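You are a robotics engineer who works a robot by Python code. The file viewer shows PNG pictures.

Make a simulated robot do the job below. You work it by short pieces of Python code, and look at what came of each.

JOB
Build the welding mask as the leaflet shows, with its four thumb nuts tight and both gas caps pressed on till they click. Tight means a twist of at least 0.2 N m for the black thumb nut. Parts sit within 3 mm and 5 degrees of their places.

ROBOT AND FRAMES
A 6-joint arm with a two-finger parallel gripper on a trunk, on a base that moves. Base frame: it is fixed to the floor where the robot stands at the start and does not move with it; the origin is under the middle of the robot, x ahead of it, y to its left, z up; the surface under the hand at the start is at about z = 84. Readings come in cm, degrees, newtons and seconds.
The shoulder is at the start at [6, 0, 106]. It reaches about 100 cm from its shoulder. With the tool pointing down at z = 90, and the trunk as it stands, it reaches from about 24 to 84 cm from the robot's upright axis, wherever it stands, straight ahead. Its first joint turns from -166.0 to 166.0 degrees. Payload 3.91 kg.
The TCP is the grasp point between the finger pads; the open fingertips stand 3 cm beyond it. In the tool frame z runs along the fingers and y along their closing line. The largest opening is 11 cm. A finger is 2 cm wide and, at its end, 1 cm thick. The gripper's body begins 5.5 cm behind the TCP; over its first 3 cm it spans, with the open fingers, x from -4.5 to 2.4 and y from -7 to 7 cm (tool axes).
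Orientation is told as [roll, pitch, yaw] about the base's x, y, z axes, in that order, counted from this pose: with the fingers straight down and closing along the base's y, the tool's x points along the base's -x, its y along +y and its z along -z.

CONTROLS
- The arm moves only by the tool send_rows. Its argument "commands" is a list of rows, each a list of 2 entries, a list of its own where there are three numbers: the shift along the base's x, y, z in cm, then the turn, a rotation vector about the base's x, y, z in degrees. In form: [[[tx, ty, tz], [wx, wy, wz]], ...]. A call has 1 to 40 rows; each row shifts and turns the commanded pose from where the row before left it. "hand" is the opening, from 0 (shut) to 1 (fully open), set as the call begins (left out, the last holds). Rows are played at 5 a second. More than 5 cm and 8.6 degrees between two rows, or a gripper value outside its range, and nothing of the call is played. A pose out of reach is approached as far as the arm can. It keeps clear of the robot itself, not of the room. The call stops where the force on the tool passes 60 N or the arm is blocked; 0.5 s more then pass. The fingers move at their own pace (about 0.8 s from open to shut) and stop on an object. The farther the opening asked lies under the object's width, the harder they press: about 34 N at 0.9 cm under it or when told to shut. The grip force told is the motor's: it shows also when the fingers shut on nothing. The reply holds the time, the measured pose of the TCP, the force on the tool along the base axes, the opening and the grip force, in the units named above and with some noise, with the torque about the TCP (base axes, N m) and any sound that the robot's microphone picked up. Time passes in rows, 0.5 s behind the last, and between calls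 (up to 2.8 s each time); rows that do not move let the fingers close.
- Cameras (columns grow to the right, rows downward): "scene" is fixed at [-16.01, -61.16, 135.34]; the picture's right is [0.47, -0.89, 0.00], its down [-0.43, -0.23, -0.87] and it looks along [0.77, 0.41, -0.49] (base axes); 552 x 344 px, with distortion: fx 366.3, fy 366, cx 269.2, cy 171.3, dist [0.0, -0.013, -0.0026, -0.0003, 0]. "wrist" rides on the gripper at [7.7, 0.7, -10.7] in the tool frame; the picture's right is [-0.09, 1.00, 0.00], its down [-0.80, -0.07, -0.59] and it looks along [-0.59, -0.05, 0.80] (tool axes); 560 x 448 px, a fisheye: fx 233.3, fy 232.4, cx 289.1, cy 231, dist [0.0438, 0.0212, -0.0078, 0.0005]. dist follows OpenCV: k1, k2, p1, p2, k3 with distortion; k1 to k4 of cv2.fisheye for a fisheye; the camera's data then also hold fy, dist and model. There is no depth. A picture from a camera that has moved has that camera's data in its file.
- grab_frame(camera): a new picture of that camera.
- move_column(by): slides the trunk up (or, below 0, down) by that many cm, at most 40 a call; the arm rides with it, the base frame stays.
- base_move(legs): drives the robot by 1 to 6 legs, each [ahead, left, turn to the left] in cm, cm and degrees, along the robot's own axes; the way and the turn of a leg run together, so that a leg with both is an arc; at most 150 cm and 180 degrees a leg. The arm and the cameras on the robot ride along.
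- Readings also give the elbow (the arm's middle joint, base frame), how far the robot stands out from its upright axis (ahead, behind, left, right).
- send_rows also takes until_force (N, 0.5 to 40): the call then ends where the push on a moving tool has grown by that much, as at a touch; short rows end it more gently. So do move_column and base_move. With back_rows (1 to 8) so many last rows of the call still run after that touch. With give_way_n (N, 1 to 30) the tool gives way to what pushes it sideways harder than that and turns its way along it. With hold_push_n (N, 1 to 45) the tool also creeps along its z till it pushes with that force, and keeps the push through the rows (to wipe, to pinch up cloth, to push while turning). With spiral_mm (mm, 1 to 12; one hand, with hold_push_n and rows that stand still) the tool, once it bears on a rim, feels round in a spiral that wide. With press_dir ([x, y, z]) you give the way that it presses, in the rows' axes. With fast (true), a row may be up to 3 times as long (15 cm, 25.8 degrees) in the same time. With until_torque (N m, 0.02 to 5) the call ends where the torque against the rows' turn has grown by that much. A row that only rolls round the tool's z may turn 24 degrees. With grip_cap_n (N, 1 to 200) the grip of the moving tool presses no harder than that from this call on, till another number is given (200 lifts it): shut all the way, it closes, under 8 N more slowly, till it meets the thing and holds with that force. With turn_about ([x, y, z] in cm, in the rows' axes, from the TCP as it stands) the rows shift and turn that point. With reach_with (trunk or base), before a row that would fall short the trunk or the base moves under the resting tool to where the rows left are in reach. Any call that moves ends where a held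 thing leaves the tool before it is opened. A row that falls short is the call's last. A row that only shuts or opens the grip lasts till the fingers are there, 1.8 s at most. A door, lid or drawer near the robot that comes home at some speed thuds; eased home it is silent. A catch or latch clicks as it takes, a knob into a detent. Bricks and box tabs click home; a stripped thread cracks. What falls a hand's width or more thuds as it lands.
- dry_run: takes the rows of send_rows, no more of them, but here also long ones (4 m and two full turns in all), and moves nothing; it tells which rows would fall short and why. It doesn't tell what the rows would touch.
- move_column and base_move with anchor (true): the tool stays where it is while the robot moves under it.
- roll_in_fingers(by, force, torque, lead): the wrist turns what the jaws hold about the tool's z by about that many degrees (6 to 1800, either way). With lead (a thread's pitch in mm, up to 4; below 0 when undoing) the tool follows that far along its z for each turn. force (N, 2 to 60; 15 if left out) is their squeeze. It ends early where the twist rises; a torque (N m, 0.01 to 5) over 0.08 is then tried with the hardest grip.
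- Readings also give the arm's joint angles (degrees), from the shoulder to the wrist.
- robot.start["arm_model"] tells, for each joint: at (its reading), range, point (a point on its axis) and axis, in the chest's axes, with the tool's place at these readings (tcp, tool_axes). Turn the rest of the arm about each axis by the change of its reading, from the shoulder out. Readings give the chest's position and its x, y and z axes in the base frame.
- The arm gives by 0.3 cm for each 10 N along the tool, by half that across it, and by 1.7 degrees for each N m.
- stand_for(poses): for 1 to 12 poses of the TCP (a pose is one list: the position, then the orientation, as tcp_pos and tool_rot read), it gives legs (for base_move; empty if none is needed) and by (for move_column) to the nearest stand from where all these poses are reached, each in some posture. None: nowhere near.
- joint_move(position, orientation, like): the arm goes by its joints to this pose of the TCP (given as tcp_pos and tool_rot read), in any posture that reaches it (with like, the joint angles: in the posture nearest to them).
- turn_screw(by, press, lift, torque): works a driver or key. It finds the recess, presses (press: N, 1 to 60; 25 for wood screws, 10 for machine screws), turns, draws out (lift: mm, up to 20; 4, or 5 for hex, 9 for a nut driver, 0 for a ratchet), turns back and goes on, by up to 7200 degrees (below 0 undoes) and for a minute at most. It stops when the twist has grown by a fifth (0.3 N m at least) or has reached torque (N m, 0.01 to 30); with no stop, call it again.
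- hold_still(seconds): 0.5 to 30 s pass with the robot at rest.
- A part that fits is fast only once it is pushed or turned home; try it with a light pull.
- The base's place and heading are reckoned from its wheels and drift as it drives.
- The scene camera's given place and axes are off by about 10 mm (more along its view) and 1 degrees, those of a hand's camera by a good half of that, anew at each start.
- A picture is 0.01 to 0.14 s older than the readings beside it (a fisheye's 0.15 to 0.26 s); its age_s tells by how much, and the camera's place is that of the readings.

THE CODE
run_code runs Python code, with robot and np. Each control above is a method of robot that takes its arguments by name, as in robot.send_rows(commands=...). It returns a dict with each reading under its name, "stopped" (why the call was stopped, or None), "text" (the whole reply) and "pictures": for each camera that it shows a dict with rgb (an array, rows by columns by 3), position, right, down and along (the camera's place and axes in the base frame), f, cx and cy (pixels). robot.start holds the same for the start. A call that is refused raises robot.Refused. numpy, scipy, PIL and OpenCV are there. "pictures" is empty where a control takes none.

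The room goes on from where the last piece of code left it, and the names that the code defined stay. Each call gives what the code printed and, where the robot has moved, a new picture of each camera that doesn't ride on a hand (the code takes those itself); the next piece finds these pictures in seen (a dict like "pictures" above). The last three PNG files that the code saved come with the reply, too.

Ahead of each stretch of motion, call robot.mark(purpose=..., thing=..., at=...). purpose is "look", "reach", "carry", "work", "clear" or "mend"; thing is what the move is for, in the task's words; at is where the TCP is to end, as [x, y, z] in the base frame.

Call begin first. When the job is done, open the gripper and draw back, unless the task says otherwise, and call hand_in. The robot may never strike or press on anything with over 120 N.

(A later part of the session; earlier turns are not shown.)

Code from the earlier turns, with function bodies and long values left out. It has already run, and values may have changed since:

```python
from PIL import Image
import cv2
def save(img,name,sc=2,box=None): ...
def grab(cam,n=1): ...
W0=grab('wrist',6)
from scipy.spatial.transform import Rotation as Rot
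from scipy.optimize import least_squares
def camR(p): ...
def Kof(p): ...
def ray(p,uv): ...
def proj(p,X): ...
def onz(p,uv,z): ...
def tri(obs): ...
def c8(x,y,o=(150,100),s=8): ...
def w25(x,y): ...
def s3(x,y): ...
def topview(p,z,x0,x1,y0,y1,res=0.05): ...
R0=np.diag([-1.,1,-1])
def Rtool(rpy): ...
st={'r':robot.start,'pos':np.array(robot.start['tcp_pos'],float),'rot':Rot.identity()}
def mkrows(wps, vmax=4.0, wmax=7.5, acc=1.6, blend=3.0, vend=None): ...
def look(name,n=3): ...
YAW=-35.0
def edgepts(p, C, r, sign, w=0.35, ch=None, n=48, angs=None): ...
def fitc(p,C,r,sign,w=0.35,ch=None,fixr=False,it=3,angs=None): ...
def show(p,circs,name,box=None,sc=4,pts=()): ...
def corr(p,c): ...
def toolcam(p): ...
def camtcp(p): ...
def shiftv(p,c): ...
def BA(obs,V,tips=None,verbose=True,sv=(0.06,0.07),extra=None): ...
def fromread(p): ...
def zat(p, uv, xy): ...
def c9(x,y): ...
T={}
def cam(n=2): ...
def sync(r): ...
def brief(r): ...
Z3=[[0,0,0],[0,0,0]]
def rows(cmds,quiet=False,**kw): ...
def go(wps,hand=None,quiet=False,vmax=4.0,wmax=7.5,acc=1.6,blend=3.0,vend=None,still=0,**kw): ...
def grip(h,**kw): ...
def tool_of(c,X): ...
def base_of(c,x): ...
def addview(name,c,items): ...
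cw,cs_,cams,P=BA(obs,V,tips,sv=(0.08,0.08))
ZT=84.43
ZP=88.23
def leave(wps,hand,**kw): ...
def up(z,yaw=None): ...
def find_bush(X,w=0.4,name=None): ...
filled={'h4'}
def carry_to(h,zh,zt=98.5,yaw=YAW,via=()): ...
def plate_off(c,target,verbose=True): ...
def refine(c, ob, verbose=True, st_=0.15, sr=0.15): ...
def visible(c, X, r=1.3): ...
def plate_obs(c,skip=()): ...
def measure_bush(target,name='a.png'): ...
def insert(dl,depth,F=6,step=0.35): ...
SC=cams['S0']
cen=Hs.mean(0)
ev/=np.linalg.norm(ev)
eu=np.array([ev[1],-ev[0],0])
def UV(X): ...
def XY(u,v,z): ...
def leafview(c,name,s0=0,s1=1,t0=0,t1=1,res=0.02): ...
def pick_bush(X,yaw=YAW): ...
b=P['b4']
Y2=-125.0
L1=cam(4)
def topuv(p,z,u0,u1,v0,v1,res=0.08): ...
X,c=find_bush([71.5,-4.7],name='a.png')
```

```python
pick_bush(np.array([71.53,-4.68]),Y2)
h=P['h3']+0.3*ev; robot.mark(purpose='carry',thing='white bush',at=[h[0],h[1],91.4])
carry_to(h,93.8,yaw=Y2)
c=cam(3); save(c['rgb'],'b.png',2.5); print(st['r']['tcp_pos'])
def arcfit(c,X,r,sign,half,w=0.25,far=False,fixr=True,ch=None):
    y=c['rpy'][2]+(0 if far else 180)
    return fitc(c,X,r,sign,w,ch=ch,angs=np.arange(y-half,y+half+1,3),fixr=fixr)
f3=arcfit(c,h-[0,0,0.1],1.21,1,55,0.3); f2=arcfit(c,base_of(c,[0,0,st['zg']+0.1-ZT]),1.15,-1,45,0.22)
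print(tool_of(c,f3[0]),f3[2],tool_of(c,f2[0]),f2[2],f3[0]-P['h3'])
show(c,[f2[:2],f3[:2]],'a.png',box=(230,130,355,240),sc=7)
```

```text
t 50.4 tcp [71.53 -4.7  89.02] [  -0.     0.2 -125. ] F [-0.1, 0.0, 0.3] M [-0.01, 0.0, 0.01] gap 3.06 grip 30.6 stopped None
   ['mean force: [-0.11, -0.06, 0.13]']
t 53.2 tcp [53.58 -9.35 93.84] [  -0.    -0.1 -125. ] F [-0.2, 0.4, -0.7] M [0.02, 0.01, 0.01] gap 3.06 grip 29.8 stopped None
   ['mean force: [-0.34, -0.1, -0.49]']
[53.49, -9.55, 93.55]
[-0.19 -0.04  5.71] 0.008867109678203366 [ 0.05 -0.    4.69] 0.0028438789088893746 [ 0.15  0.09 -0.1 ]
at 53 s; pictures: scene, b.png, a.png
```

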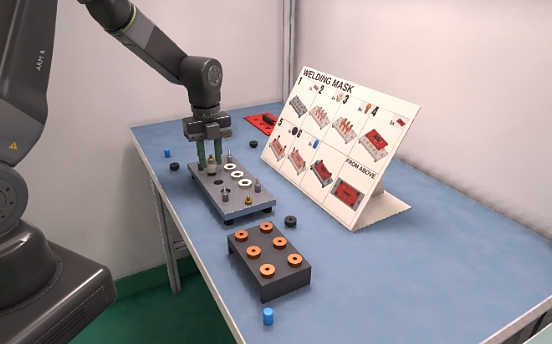

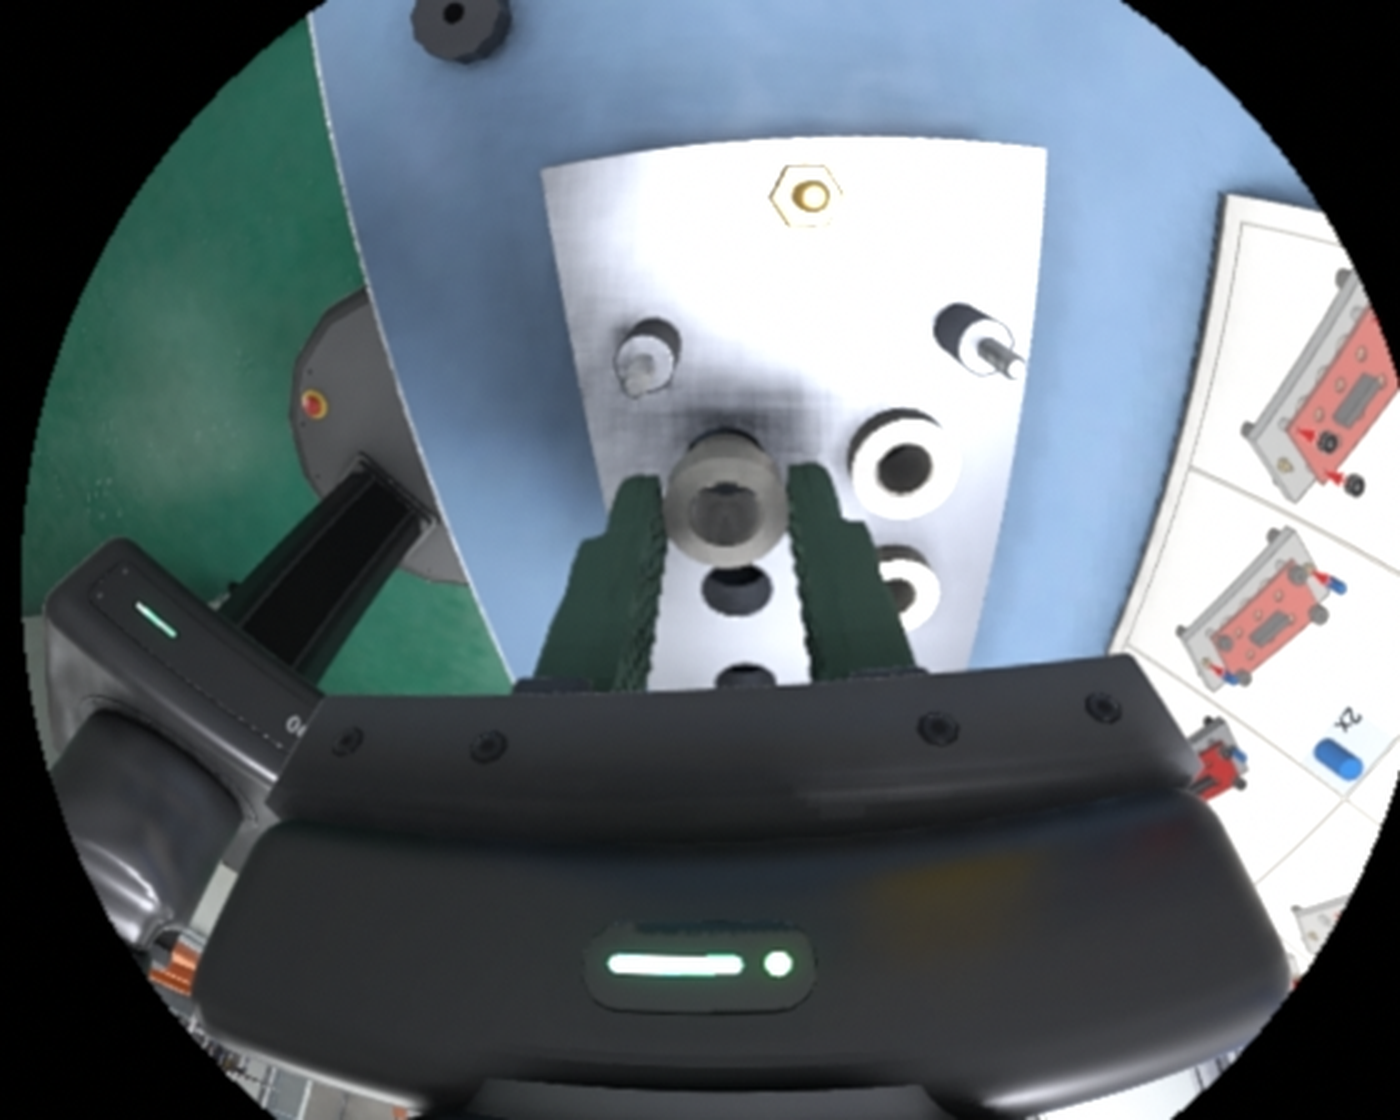

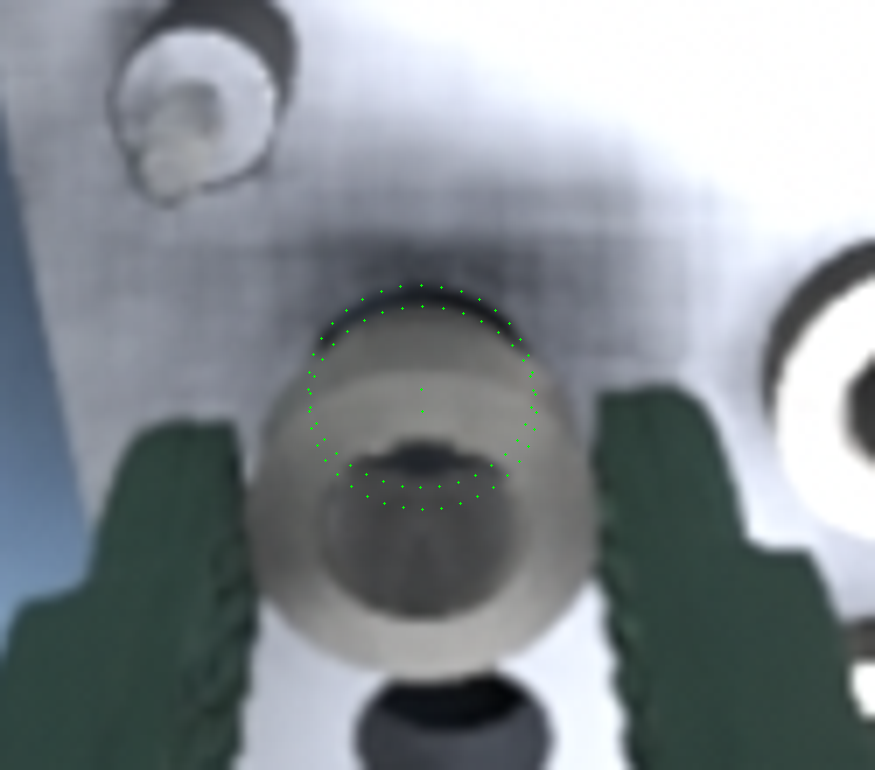

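```python
def fl(v): return [float(x) for x in v]
def nudge(d,dz,still=2):
    return rows([[fl([d[0]*0.7,d[1]*0.7,dz*0.5]),[0,0,0]],[fl([d[0]*0.3,d[1]*0.3,dz*0.5]),[0,0,0]]]+[Z3]*still)
def push_in(d,total,F=6,step=0.32):
    n=int(np.ceil((total-0.1)/step))
    z0=st['pos'][2]
    r=rows([[fl([d[0],d[1],-0.1]),[0,0,0]]]+[[fl([0,0,-(total-0.1)/n]),[0,0,0]]]*n,until_force=F)
    print('down by',round(z0-st['pos'][2],2)); return r
hX=f3[0].copy(); dl=f3[0]-f2[0]; print(dl)
nudge(dl,dl[2]+0.35)
c=cam(3)
f3=arcfit(c,hX,1.21,1,55,0.2); f2b=base_of(c,[0.05,0,4.69])
print(tool_of(c,f3[0]),f3[2]); show(c,[(f2b,1.15),f3[:2]],'a.png',box=(250,150,335,240),sc=10)
dl=f3[0]-f2b; print(dl)
```

```text
[-0.18 -0.17 -1.02]
t 54.1 tcp [53.41 -9.49 93.14] [  -0.2   -0.2 -125. ] F [0.0, 0.1, -1.0] M [0.03, -0.04, -0.02] gap 3.06 grip 30.6 stopped None
   ['mean force: [0.05, 0.04, -0.25]']
[0.09 0.01 5.01] 0.0067194183396386276
[ 0.03  0.03 -0.32]
at 54 s; pictures: scene, a.png
```

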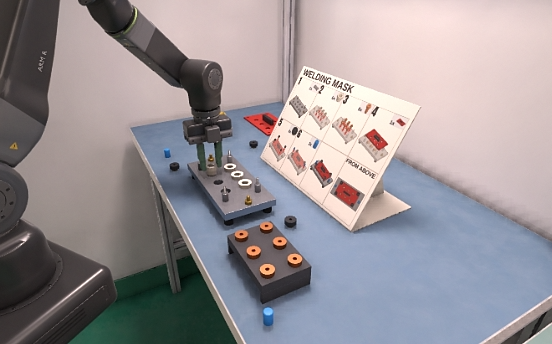

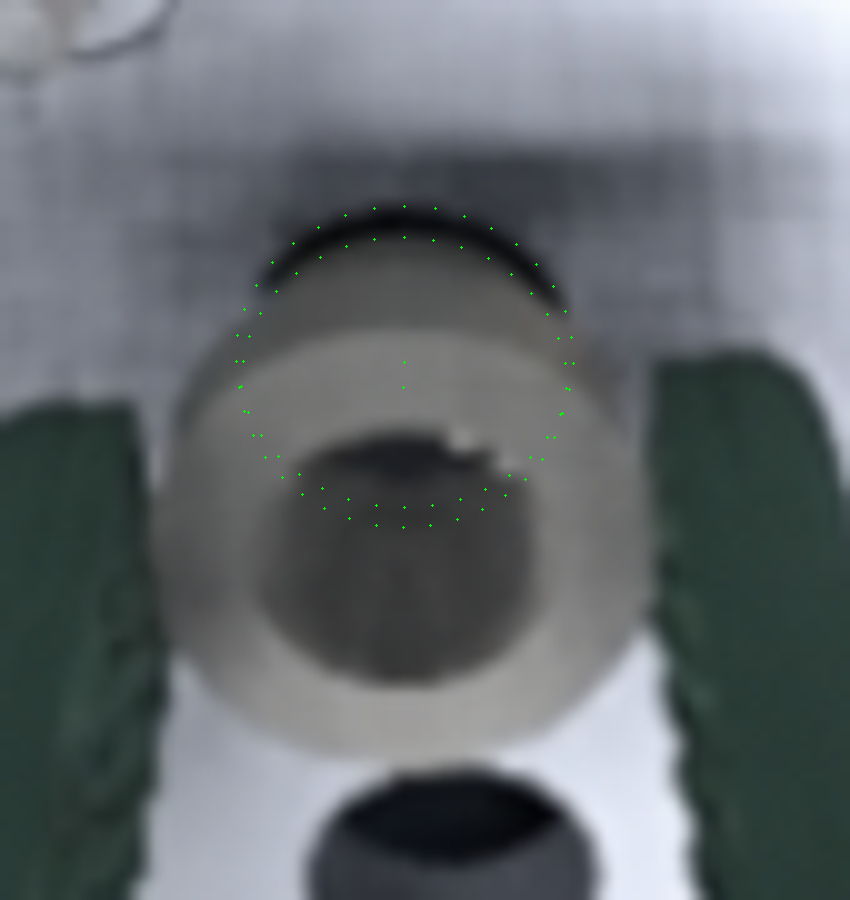

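```python
push_in([0.02,0.02],2.15)
c=cam(2); save(c['rgb'],'a.png',6,(200,110,385,250)); L3=c
# robot's own chest, from the two cameras
print(tri([(SC,s3(322,800)),(L3,w25(123,540))]) )
save(c['rgb'],'b.png',5,(0,100,220,400))
s=grab('scene',2); save(s['rgb'],'c.png',6,(0,130,200,344))
```

```text
t 56.4 tcp [53.43 -9.4  91.44] [  -0.2    0.  -125. ] F [0.8, 2.1, 0.7] M [0.09, -0.02, 0.0] gap 3.06 grip 30.2 stopped stopped in row 8: the force on the tool changed by as much as was asked; the commanded pose now lies on the row's line, as far along as the tool got
   ["stopped in row 8: the force on the tool changed by as much as was asked; the commanded pose now lies on the row's line, as far along as the tool got"]
down by 1.7
(array([24.52,  5.39, 78.54]), [array([-17.4, -15.3]), array([34. ,  0.4])])
at 56 s; pictures: scene, a.png, b.png, c.png
```

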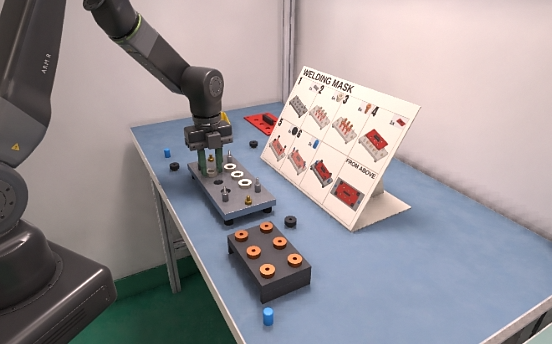

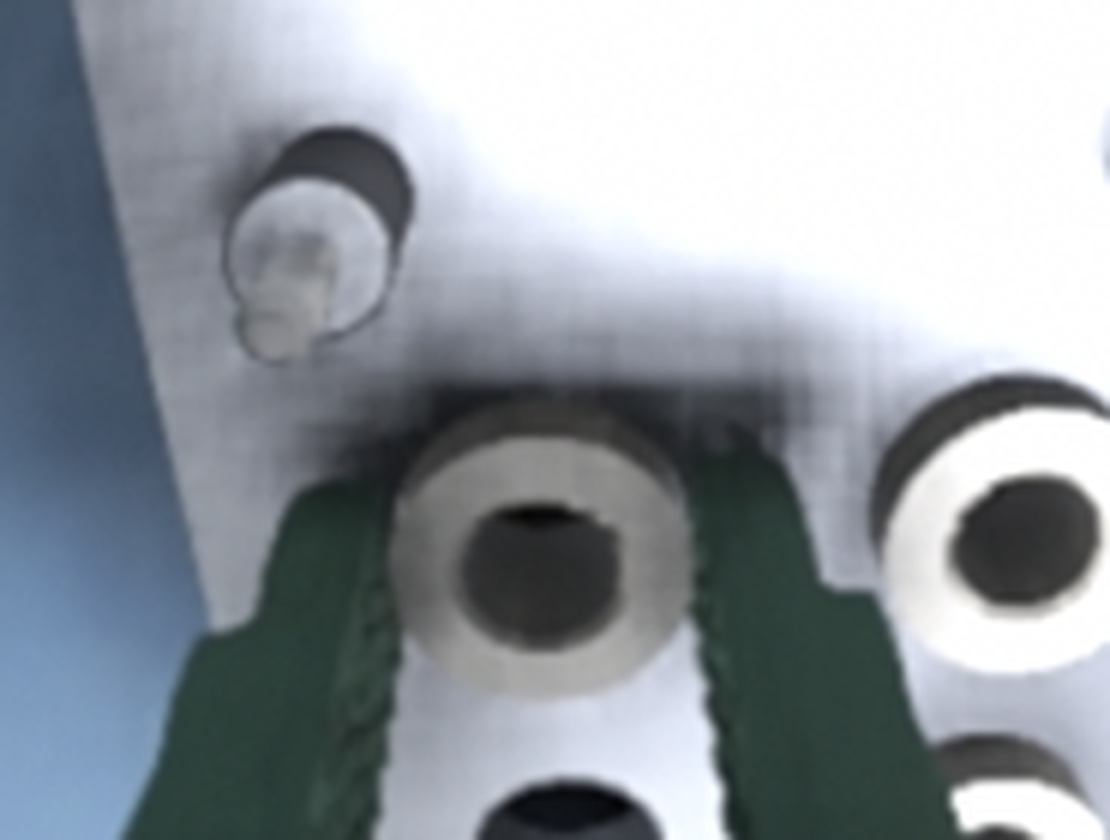

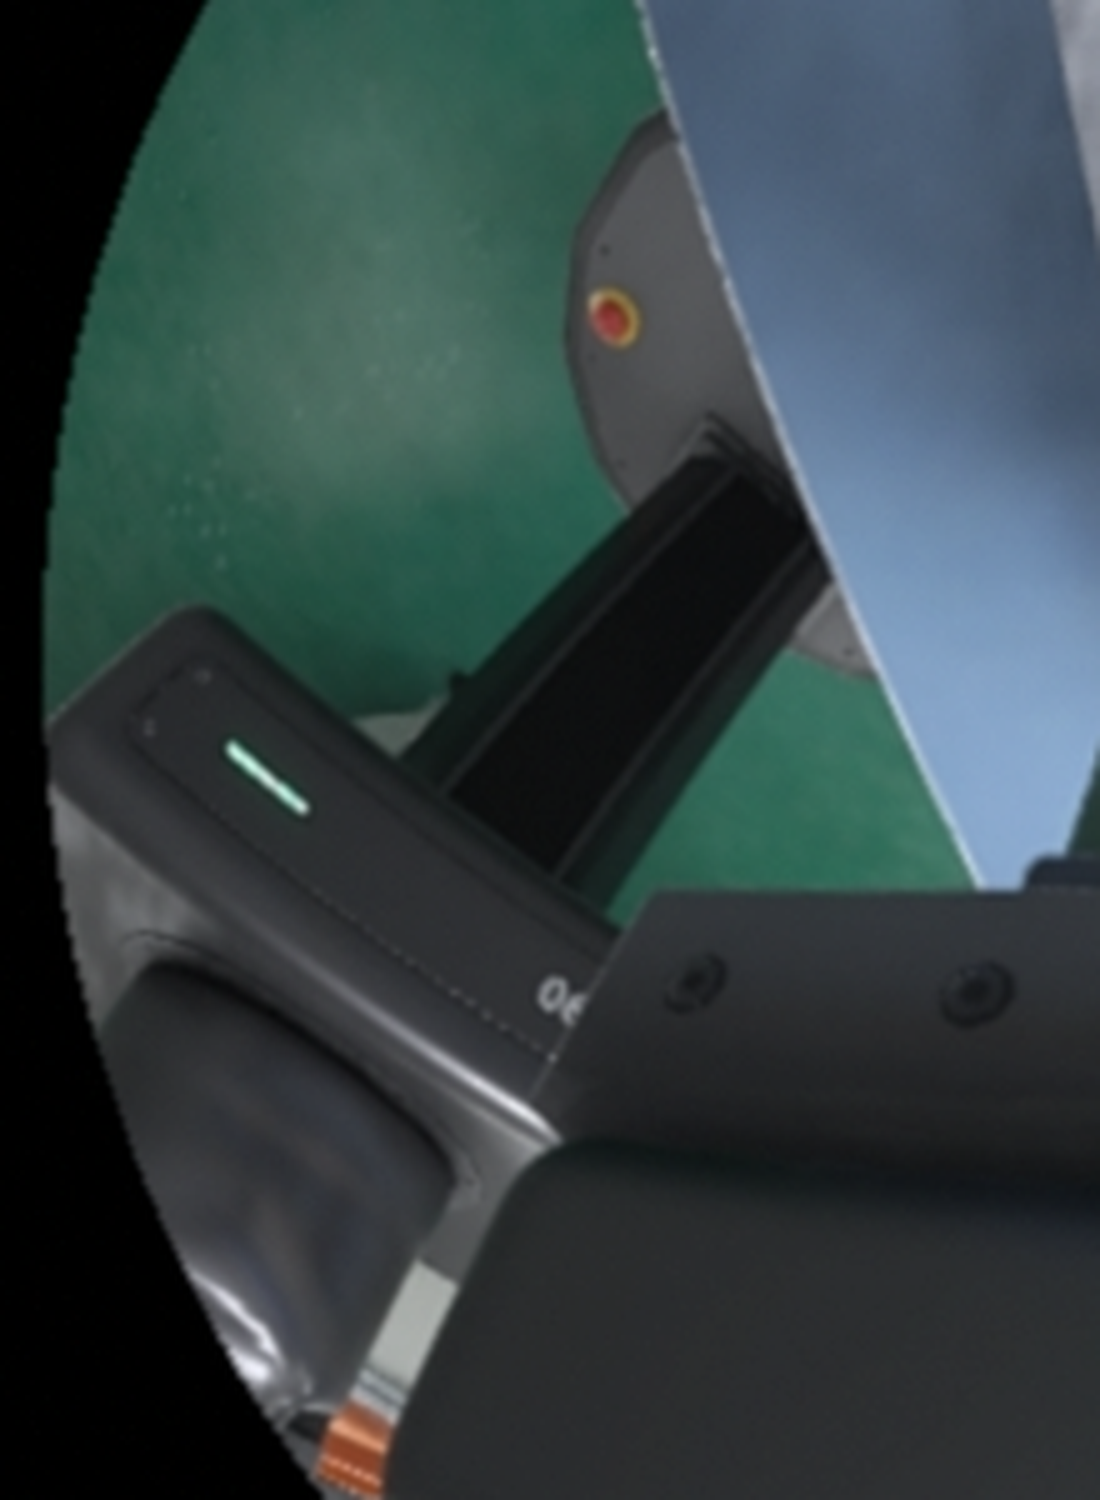

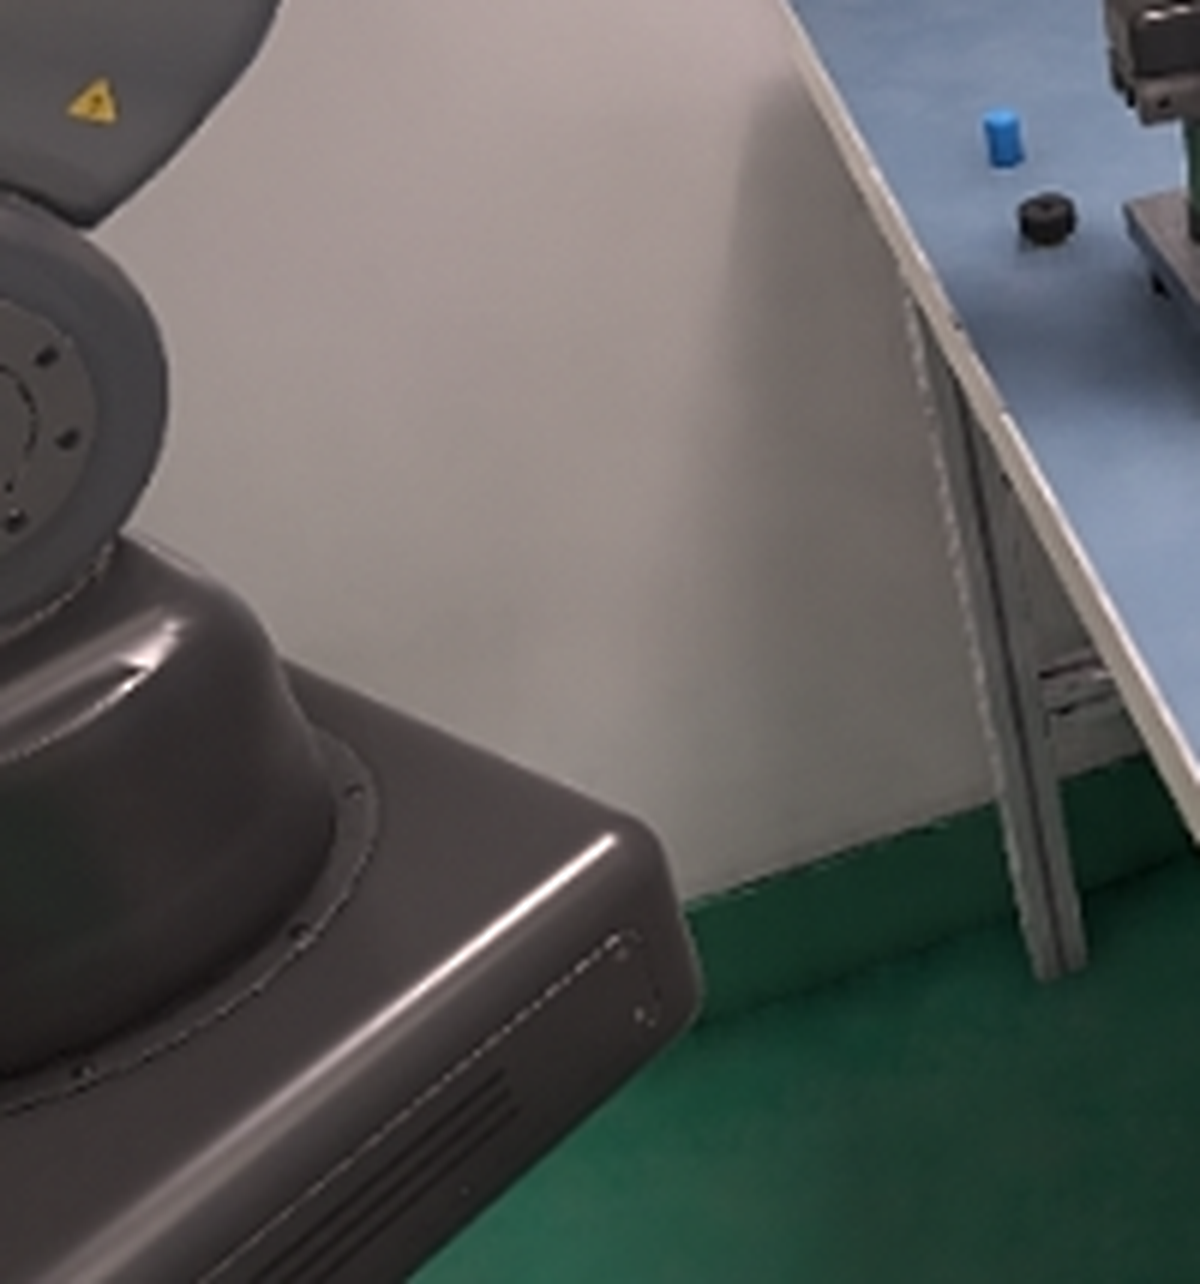

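```python
def s6(x,y): return (x/6-0.5,130+y/6-0.5)
def w5(x,y): return (x/5-0.5,100+y/5-0.5)
print('platform FR top',onz(SC,s6(640,815),88),'edge',onz(SC,s6(285,655),88),'bottom',onz(SC,s6(703,1010),80),onz(SC,s6(703,1010),81))
print('platform FL',onz(L3,w5(50,760),88),onz(L3,w5(200,605),80),onz(L3,w5(555,1140),88),onz(L3,w5(620,935),80))
for nm,uv,z in(('leg',s6(1060,975),0),('wall floor',s6(710,1025),0),('wall floor2',s6(1190,855),0),('tab corner',s3(391,385),ZT),('tab back',s3(845,305),ZT),('backedge',s3(1400,605),ZT)):
    X=onz(SC,uv,z); print(nm,X,UV(X))
print(UV(onz(L1,w25(1376,343),84.6)))
# b5 foot
for uv in((480+672/10-0.5,100+370/10-0.5),): print(UV(onz(L1,uv,ZT)))
def pose_tilt(X,yaw,tilt,d):
    R=Rot.from_euler('xyz',[0,-tilt,yaw],degrees=True).as_matrix()@R0
    return np.array(X)-R[:,2]*d,[0,-tilt,yaw]
for tilt in(15,20):
    ps=[]
    for u,v in((46.5,22.5),(47,40)):
        t,rp=pose_tilt(XY(u,v,86.2),YAW,tilt,3); ps.append(fl(t)+fl(rp)); 
    print(tilt,ps); q=robot.stand_for(poses=ps); print({k:v for k,v in q.items() if k not in('pictures',)})
```

```text
platform FR top [ 16.62 -11.72  88.  ] edge [16.7   4.99 88.  ] bottom [ 16.44 -12.22  80.  ] [ 15.88 -13.11  81.  ]
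platform FL [17.65 11.61 88.  ] [16.71 12.37 80.  ] [17.5  -8.18 88.  ] [16.97 -6.74 80.  ]
leg [76.75 35.75  0.  ] [-9.37 55.36  0.  ]
wall floor [60.49 56.88  0.  ] [-34.82  63.33   0.  ]
wall floor2 [92.22 34.43  0.  ] [ 4.06 63.16  0.  ]
tab corner [74.   40.99 84.43] [-14.63  58.07  84.43]
tab back [125.93   4.22  84.43] [49.   57.77 84.43]
backedge [ 74.9  -70.34  84.43] [ 50.01 -32.58  84.43]
[46.14 22.23 84.6 ]
[45.58 22.13 84.43]
15 [[103.00418104547518, -22.78187642367198, 89.0977774788672, 0.0, -15.0, -35.0], [113.45825757959322, -8.73864731428256, 89.0977774788672, 0.0, -15.0, -35.0]]
{'stopped': None, 'text': 'legs: [[45.0, 0.0, 0.0]]\nby: -10.0', 'legs': [[45.0, 0.0, 0.0]], 'by': -10.0}
20 [[102.79971799638544, -22.638709855414003, 89.01907786235773, 0.0, -20.0, -35.0], [113.25379453050348, -8.59548074602458, 89.01907786235773, 0.0, -20.0, -35.0]]
{'stopped': None, 'text': 'legs: [[45.0, 0.0, 0.0]]\nby: -10.0', 'legs': [[45.0, 0.0, 0.0]], 'by': -10.0}
at 56 s; pictures: scene
```

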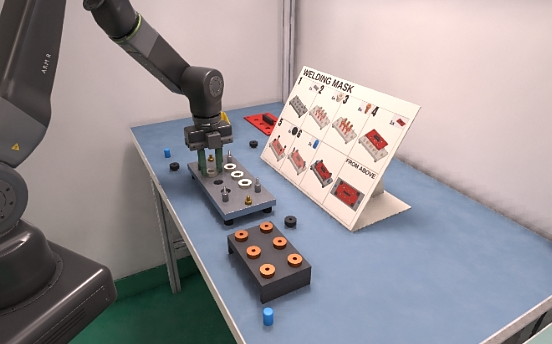

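```python
filled.add('h3')
TILT=8.0
robot.mark(purpose='clear',thing='white bush',at=[56,4,101])
leave([up(98,Y2),([56,4,101],[0,-TILT,0])],0.37,blend=3,still=0)
print(st['r']['robot x, y, heading'],st['r']['joint angles'])
tgt=XY(-38,26,0)[:2]; phi=np.radians(-35.05)
Rz=lambda a:np.array([[np.cos(a),-np.sin(a)],[np.sin(a),np.cos(a)]])
al=Rz(-phi/2)@(tgt-np.array([-0.07,-0.05]))/(np.sin(phi/2)/(phi/2)); print(tgt,al)
robot.mark(purpose='reach',thing='white bush',at=fl(XY(46,22.3,89)))
r=robot.base_move(legs=[[float(al[0]),float(al[1]),-35.05]]); sync(r); brief(r)
print(r['robot x, y, heading'],UV(np.r_[r['robot x, y, heading'][:2],0]),UV(st['pos']))
r=robot.hold_still(seconds=0.5); sync(r)
L4=cam(4); save(L4['rgb'],'a.png',2.5)
```

```text
t 61.7 tcp [ 55.86   3.78 100.89] [ 0.2 -8.1 -0. ] F [-0.4, 0.4, 1.1] M [-0.04, -0.04, -0.01] gap 4.12 grip 0.1 stopped None
[-0.07, -0.05, 0.1] [-12.4, 32.7, 0.0, 90.4, -2.1, 48.8, 13.7]
[36.45 28.14] [26.76 38.48]
t 64.6 tcp [ 84.32   0.41 100.99] [  0.2  -8.1 -35.1] F [0.0, -0.2, -0.4] M [0.01, -0.01, 0.02] gap 4.12 grip 0.2 stopped None
[35.93, 28.84, -35.2] [-38.83  26.27   0.  ] [ 17.12  30.76 100.99]
at 65 s; pictures: scene, a.png
```

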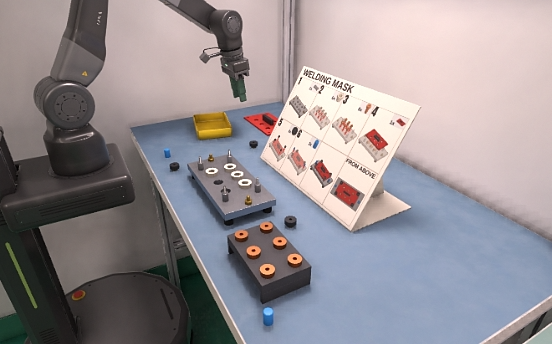

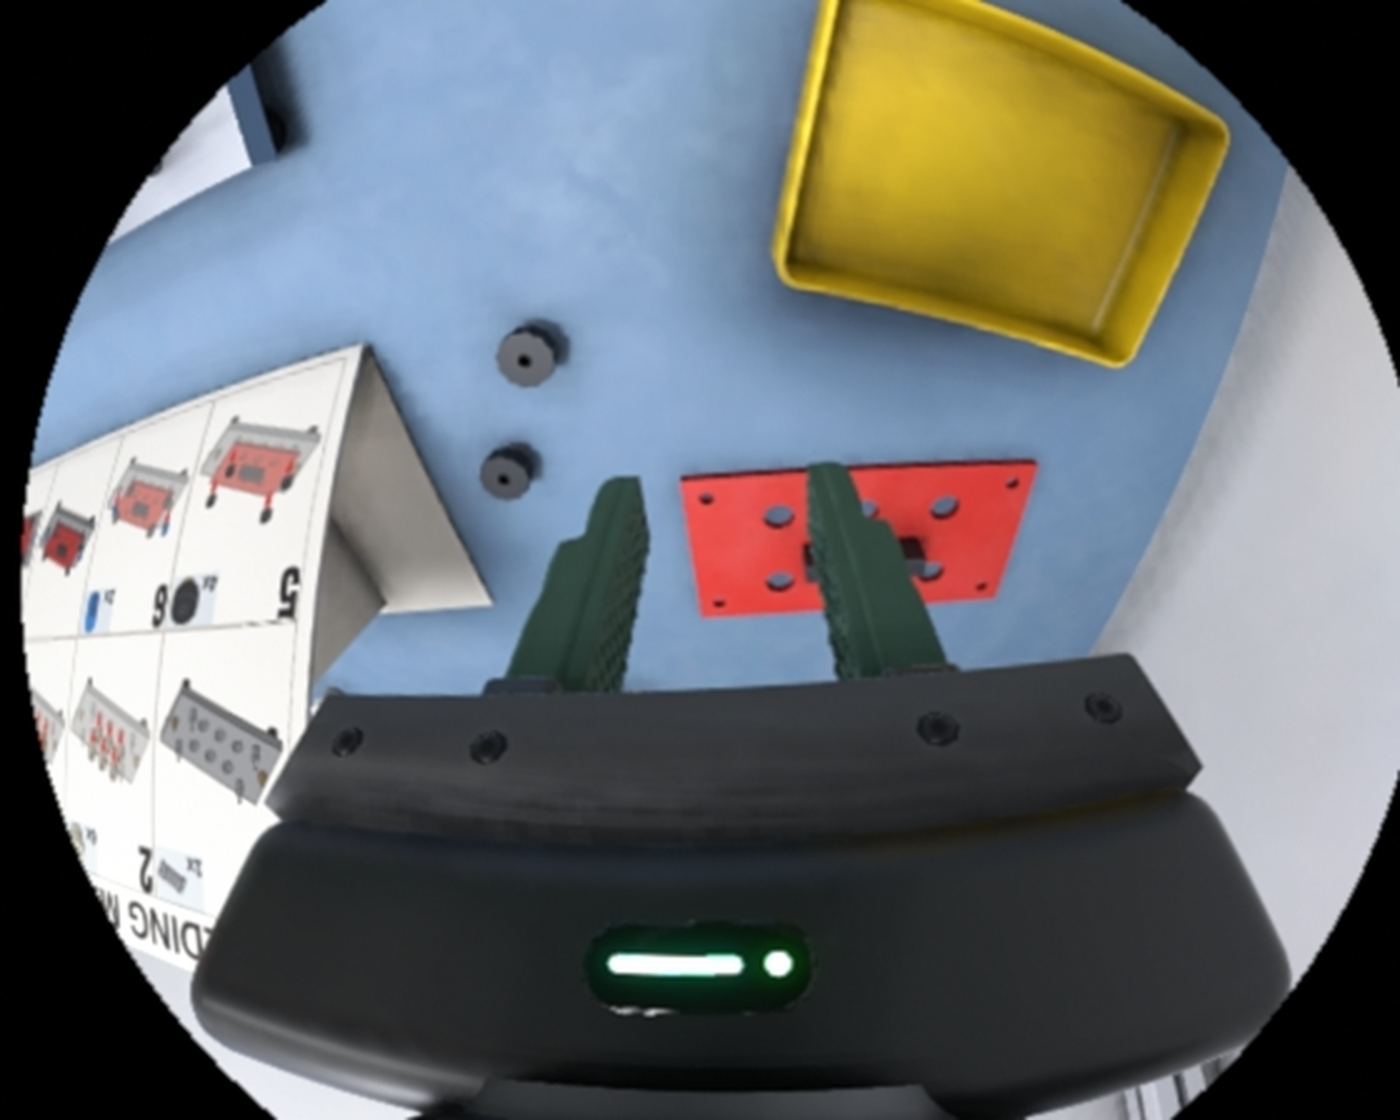

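```python
for k,uv,z in(('n3',(524,361),86.2),('n4',(503,479),86.2),('redc',(682,479),84.8),('redc2',(703,616),84.8),('redh',(706,498),84.8),('lfb',(493,604),84.5)):
    X=onz(L4,w25(*uv),z); print(k,UV(X),UV(T[k]))
print('speck',UV(onz(L4,w25(332,692),ZT)),'lf corner',UV(onz(L4,w25(367,343),ZT)),'plate corner',UV(onz(L4,w25(252,166),ZP)))
for uv in((1036,464),(997,598),(640,689),(1090,650)): print(UV(onz(L4,w25(*uv),84.6)))
save(L4['rgb'],'a.png',12,(100,235,210,300))
Image.fromarray(topuv(L4,ZT,-5,60,-40,65)).save('b.png')
```

```text
n3 [17.63 21.79 86.2 ] [17.85 22.49 86.2 ]
n4 [23.77 18.76 86.2 ] [24.01 19.55 86.2 ]
redc [25.86 27.74 84.8 ] [26.06 28.46 84.8 ]
redc2 [36.74 27.6  84.8 ] [37.05 28.58 84.8 ]
redh [27.24 28.86 84.8 ] [27.39 29.7  84.8 ]
lfb [34.62 13.52 84.5 ] [34.93 14.45 84.5 ]
speck [44.93 -7.92 84.43] lf corner [15.72 13.18 84.43] plate corner [ 6.1  13.6  88.23]
[26.31 47.49 84.6 ]
[37.33 47.67 84.6 ]
[44.98 21.72 84.6 ]
[44.73 58.19 84.6 ]
at 65 s; pictures: a.png, b.png
```

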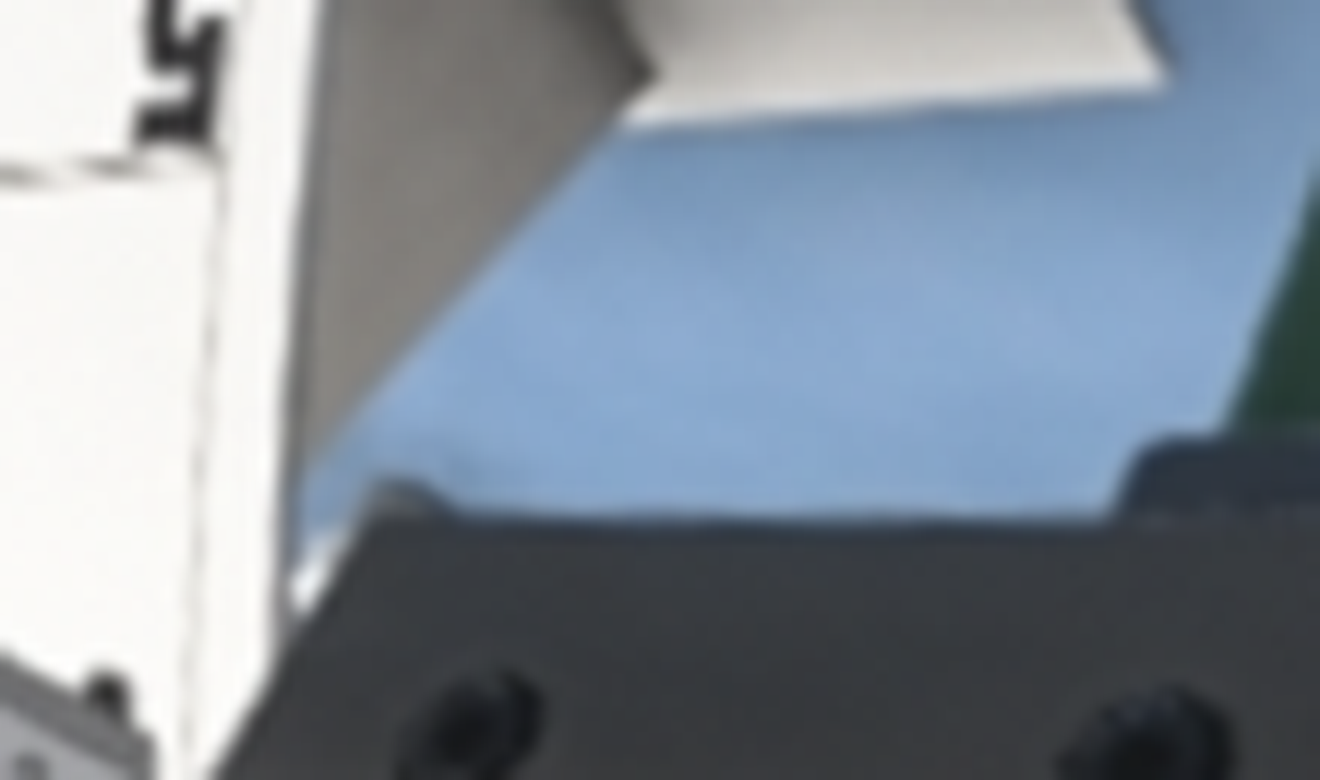

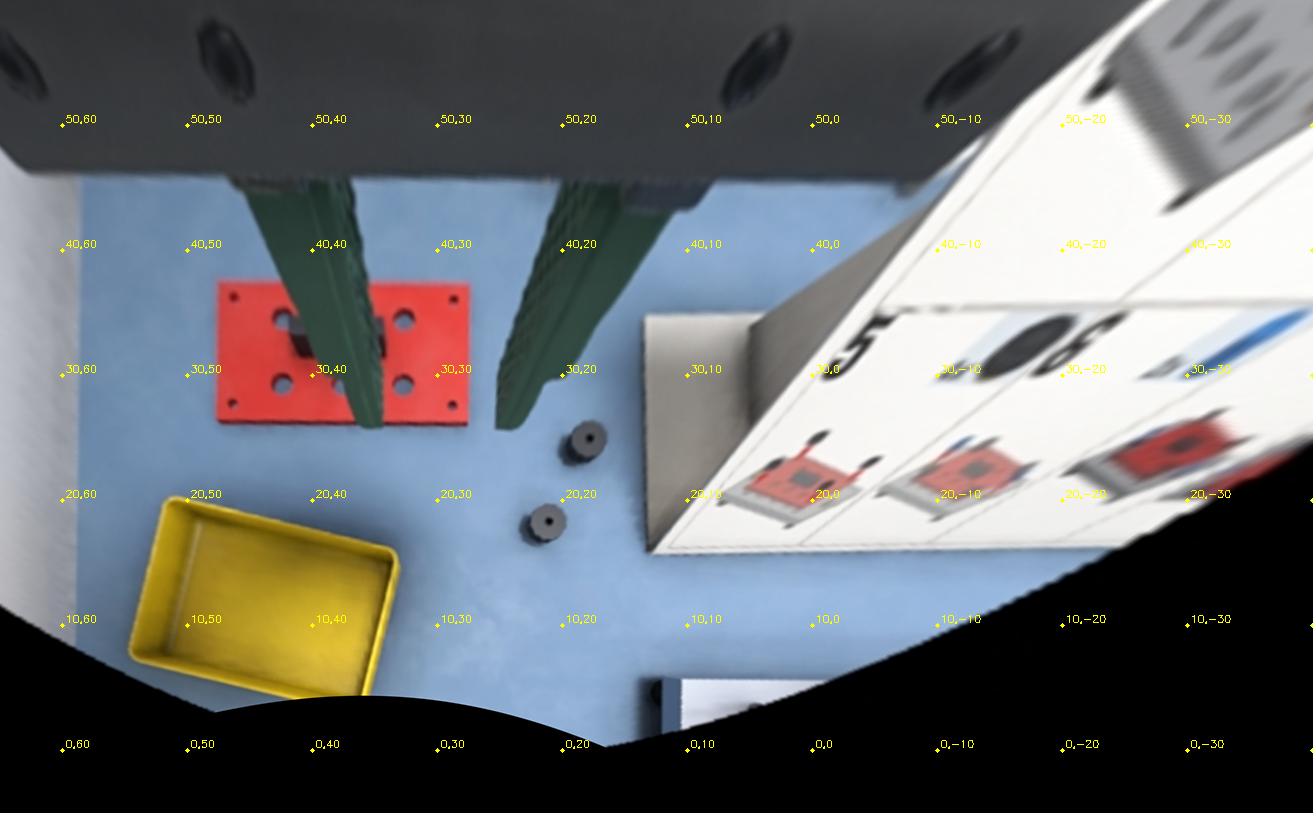

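```python
AM=robot.start['arm_model']
AX=np.array(AM['axis'],float); PT=np.array(AM['point'],float); Q0=np.array(AM['at'],float); RNG=np.array(AM['range'],float)
TA0=np.array(AM['tool_axes'],float).T; TCP0=np.array(AM['tcp'],float)
def fk(q,chest=None):
    # returns list of (R,t) for each link in the base frame
    if chest is None: chest=chest_now()
    R,t=chest; out=[]
    for i in range(7):
        if np.linalg.norm(AX[i])>0:
            Ri=Rot.from_rotvec(AX[i]/np.linalg.norm(AX[i])*np.radians(q[i]-Q0[i])).as_matrix()
            t=t+R@(PT[i]-Ri@PT[i]); R=R@Ri
        out.append((R,t))
    return out
def chest_now(r=None):
    r=r or st['r']; return np.array(r['chest axes'],float).T,np.array(r['chest position'],float)
def tcp_fk(q,chest=None):
    R,t=fk(q,chest)[6]; return R@TCP0+t,R@TA0
q=np.array(st['r']['joint angles']); print(q,tcp_fk(q),st['pos'],Rtool(st['rpy']))
SN=corr(grab('scene',4),cs_)
L=fk(q)
def lp(L,i,p): return L[i][0]@np.array(p)+L[i][1]
a5=AX[4]/np.linalg.norm(AX[4]); F_end=PT[4]+a5*((PT[5]-PT[4])@a5)
print('forearm end',F_end,'wrist pt',PT[5],np.linalg.norm(F_end-PT[5]))
pts=[lp(L,1,PT[1]),lp(L,1,PT[3]),lp(L,3,PT[4]),lp(L,4,F_end),lp(L,4,PT[5]),lp(L,6,PT[6]),lp(L,6,TCP0)]
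im=np.array(Image.fromarray(SN['rgb']).crop((30,0,300,140)).resize((270*6,140*6),Image.BICUBIC))
for X in pts:
    uv=(proj(SN,X)+0.5-[30,0])*6; d=(X-SN['position'])@SN['along']
    cv2.circle(im,(int(uv[0]),int(uv[1])),3,(0,255,0),-1); cv2.circle(im,(int(uv[0]),int(uv[1])),int(5*366/d*6),(0,255,0),1)
Image.fromarray(im).save('a.png')
im=np.array(Image.fromarray(SC['rgb']).crop((110,0,240,120)).resize((130*9,120*9),Image.BICUBIC))
t0,_=camtcp(W0)
def box(x0,x1,y0,y1,z0,z1): return np.array([[x,y,z] for x in(x0,x1) for y in(y0,y1) for z in(z0,z1)])
def drawbox(im,c,B,o,sc,col=(0,255,0)):
    uv=((proj(c,B)+0.5-o)*sc).astype(int)
    for i in range(8):
        for j in(1,2,4):
            if not i&j: cv2.line(im,tuple(uv[i].tolist()),tuple(uv[i|j].tolist()),col,1)
for B in(box(-4.5,2.4,-7,7,-8.5,-5.5),box(-4.5,2.4,-7,7,-11.5,-8.5),box(6,11.5,-2,3,-14.5,-9)):
    drawbox(im,SC,t0+B@R0.T,np.array([110,0]),9)
Image.fromarray(im).save('b.png')
```

```text
[-12.4  32.8   0.   90.4  -2.1  48.8  13.8] (array([ 84.45,   0.21, 100.92]), array([[-0.81,  0.57,  0.12],
       [ 0.57,  0.82, -0.08],
       [-0.14,  0.  , -0.99]])) [ 84.33   0.25 101.01] [[-0.81  0.58  0.12]
 [ 0.57  0.82 -0.08]
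 [-0.14  0.   -0.99]]
forearm end [42.75 -7.75 29.  ] wrist pt [ 41.4  -14.11  29.  ] 6.503737623814172
at 65 s; pictures: a.png, b.png
```

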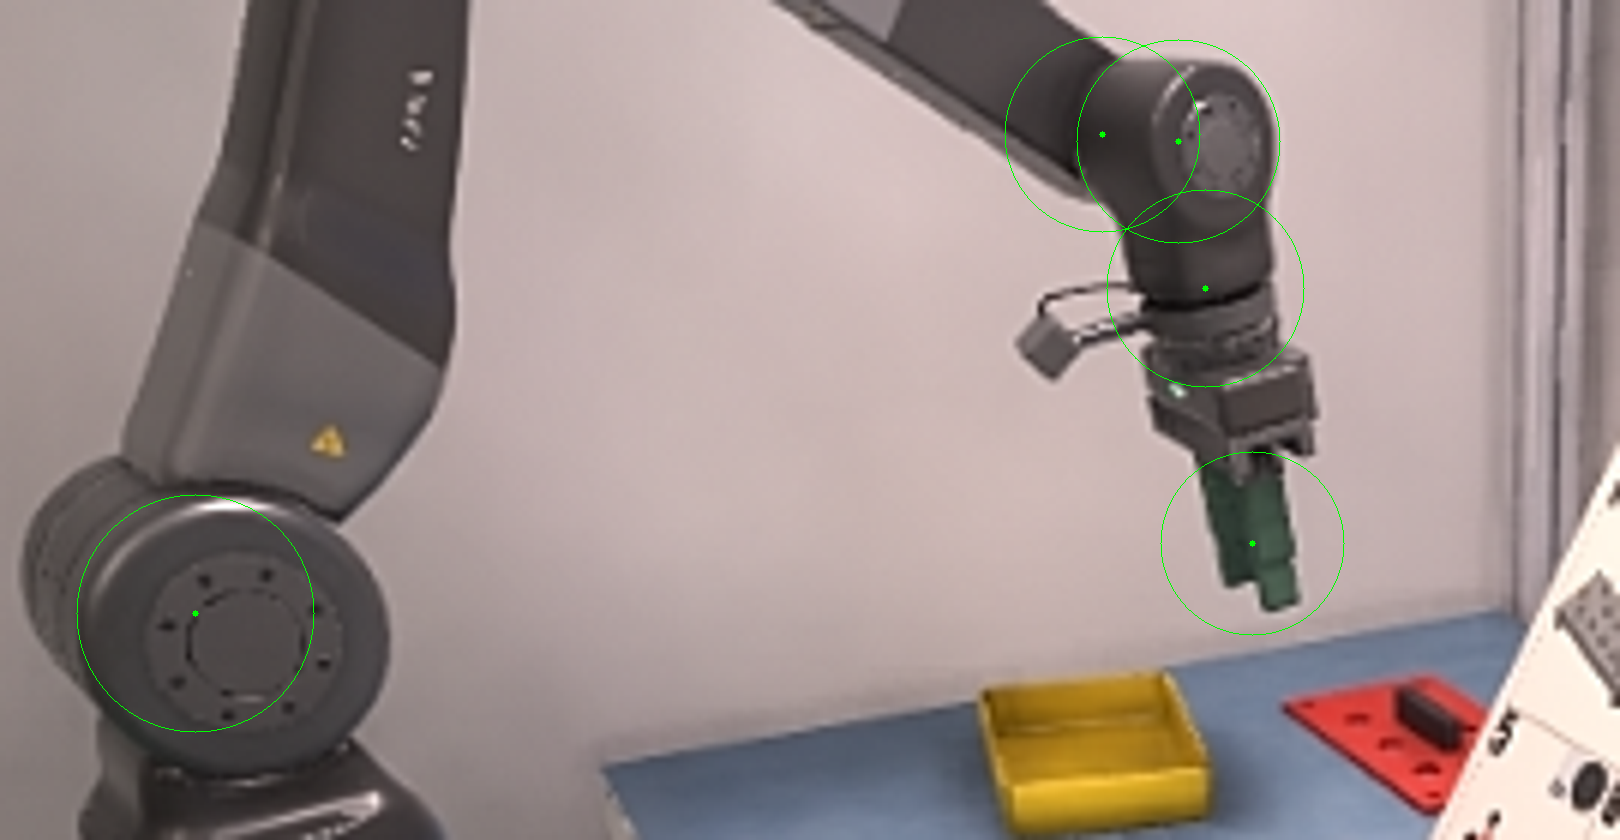

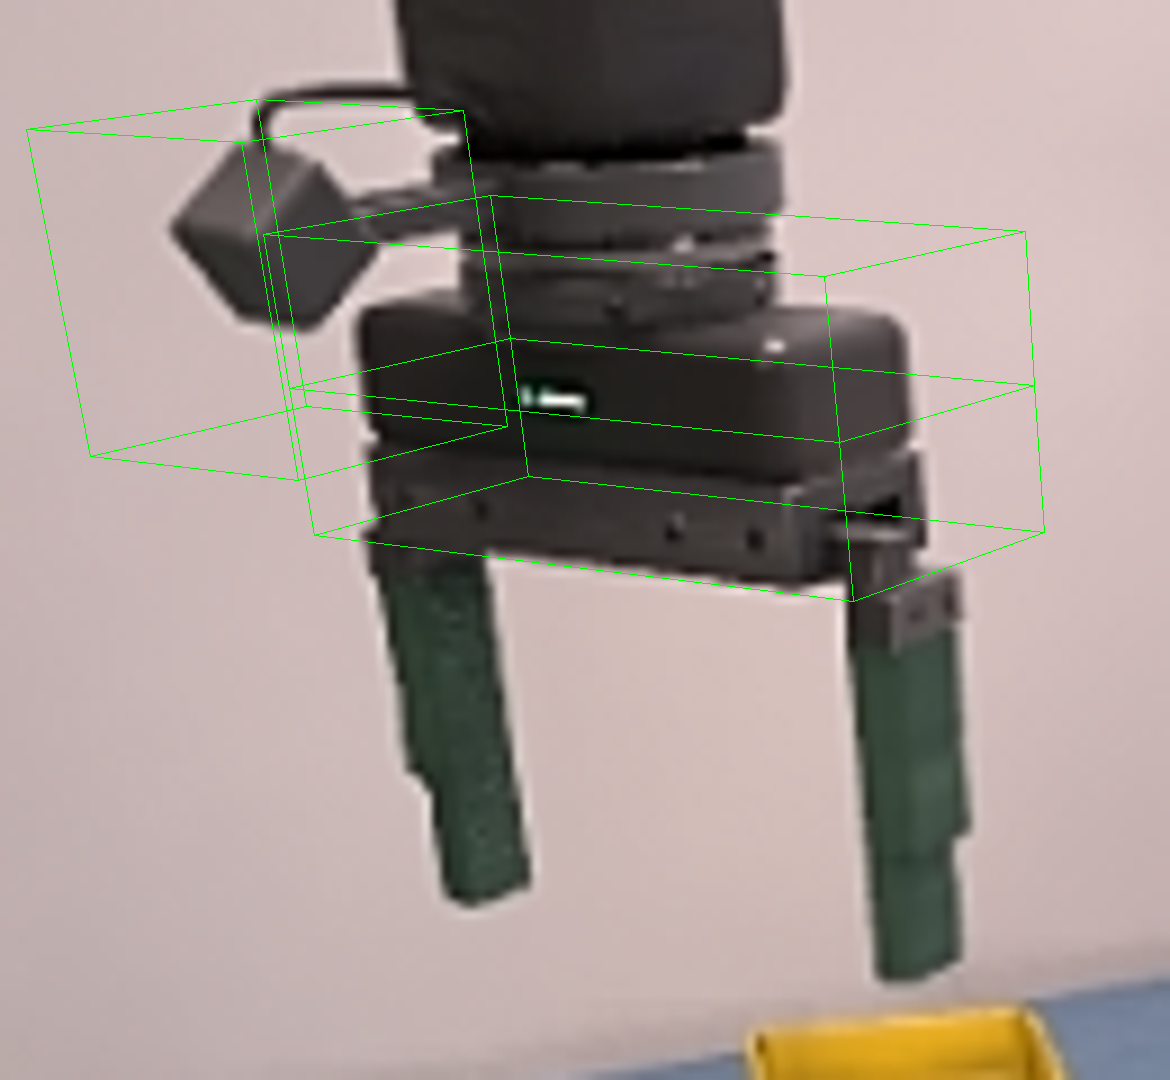

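```python
def Rrpy(rpy): return Rot.from_euler('xyz',rpy,degrees=True)
def ik(pos,rot,q0,chest=None):
    chest=chest or chest_now(); Rt=rot.as_matrix()@R0; idx=[0,1,3,4,5,6]
    def f(x):
        q=np.zeros(7);q[idx]=x;p,R=tcp_fk(q,chest)
        return np.r_[p-pos,Rot.from_matrix(R@Rt.T).as_rotvec()*30]
    x0=np.clip(np.array(q0,float)[idx],RNG[idx,0]+1e-3,RNG[idx,1]-1e-3)
    so=least_squares(f,x0,bounds=(RNG[idx,0],RNG[idx,1]),max_nfev=60)
    q=np.zeros(7);q[idx]=so.x; return q,np.linalg.norm(so.fun)
def gridbox(x0,x1,y0,y1,z0,z1,n=4): return np.array([[x,y,z] for x in np.linspace(x0,x1,n) for y in np.linspace(y0,y1,n+2) for z in np.linspace(z0,z1,3)])
GB=gridbox(-4.5,2.4,-6,6,-10.5,-5.5)
a6=AX[5]/np.linalg.norm(AX[5])
def spheres(q,chest=None):
    L=fk(q,chest); S={}
    def seg(i,a,b,r0,r1,n): return np.array([np.r_[lp(L,i,a+(b-a)*t),r0+(r1-r0)*t] for t in np.linspace(0,1,n)])
    S['upper']=seg(1,PT[1],PT[3],7,6.5,8)
    S['fore']=np.r_[seg(3,PT[3],PT[4],6.5,5,3),seg(4,PT[4],F_end,4.8,4.3,14)]
    S['wrist']=np.r_[seg(5,PT[5]-a6*1.0,PT[5]+a6*6,4.8,4.8,4),seg(5,PT[5],PT[5]+[0,0,-10],4.3,3.6,5)]
    p,R=tcp_fk(q,chest)
    S['body']=np.c_[p+GB@R.T,np.zeros(len(GB))]
    S['cam']=np.array([np.r_[p+R@[8.5,0.7,-11.8],2.3],np.r_[p+R@[5.5,0.7,-12.5],1.8]])
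    return S
LEAF=dict(u0=15.8,u1=31.3,z0=84.4,z1=110.5,vl=13.7,vr=-29.0); WALL=52.0
def dseg2(p,a,b):
    t=np.clip(((p-a)@(b-a))/((b-a)@(b-a)),0,1); return np.linalg.norm(p-(a+t[:,None]*(b-a)),axis=1)
def clear(q,chest=None,parts=False):
    out={}
    for k,S in spheres(q,chest).items():
        u=(S[:,:3]-cen)@eu; v=(S[:,:3]-cen)@ev; z=S[:,2]; r=S[:,3]; pz=np.c_[u,z]
        dv=np.maximum(np.maximum(v-LEAF['vl'],LEAF['vr']-v),0)
        d1=np.hypot(dseg2(pz,np.array([LEAF['u0'],LEAF['z0']]),np.array([LEAF['u1'],LEAF['z1']])),dv)-r
        dv2=np.maximum(np.maximum(v-5.5,-20-v),0)
        d2=np.hypot(dseg2(pz,np.array([34.8,84.4]),np.array([LEAF['u1'],LEAF['z1']])),dv2)-r
        out[k+'-leaf']=min(d1.min(),d2.min()); out[k+'-wall']=(WALL-u-r).min(); out[k+'-table']=(z-r-84.4).min()
    if parts: return {k:round(float(v),1) for k,v in out.items() if v<4}
    return min(out.values())
def checkpath(wps,**kw):
    rw,_,_=mkrows(wps,**kw); p=st['pos'].copy(); R=st['rot']; q=np.array(st['r']['joint angles']); worst={}; dq=0
    for t,w in rw:
        p=p+t; R=Rot.from_rotvec(np.radians(w))*R; qn,e=ik(p,R,q); dq=max(dq,np.abs(qn-q).max()); q=qn
        if e>0.05: print('  ik miss',UV(p),round(e,2))
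        for k,v in clear(q,parts=True).items(): worst[k]=min(worst.get(k,9),v)
    print(len(rw),'rows; end q',q.round(0),'max dq',round(dq,1),'clearances<4:',worst)
    print(robot.dry_run(commands=rw)['text']); return q
t5,rp5=pose_tilt(XY(46.2,21.3,86.17),YAW,TILT,3)
wps=[(XY(40,27,98),rp5),(t5+[0,0,4.5],rp5)]
checkpath(wps+[(t5,rp5)],blend=5)
```

```text
12 rows; end q [-1. 77.  0. 23. -0. 72.  1.] max dq 8.9 clearances<4: {'body-wall': 2.5}
every row is in reach
at 65 s; pictures: scene
```

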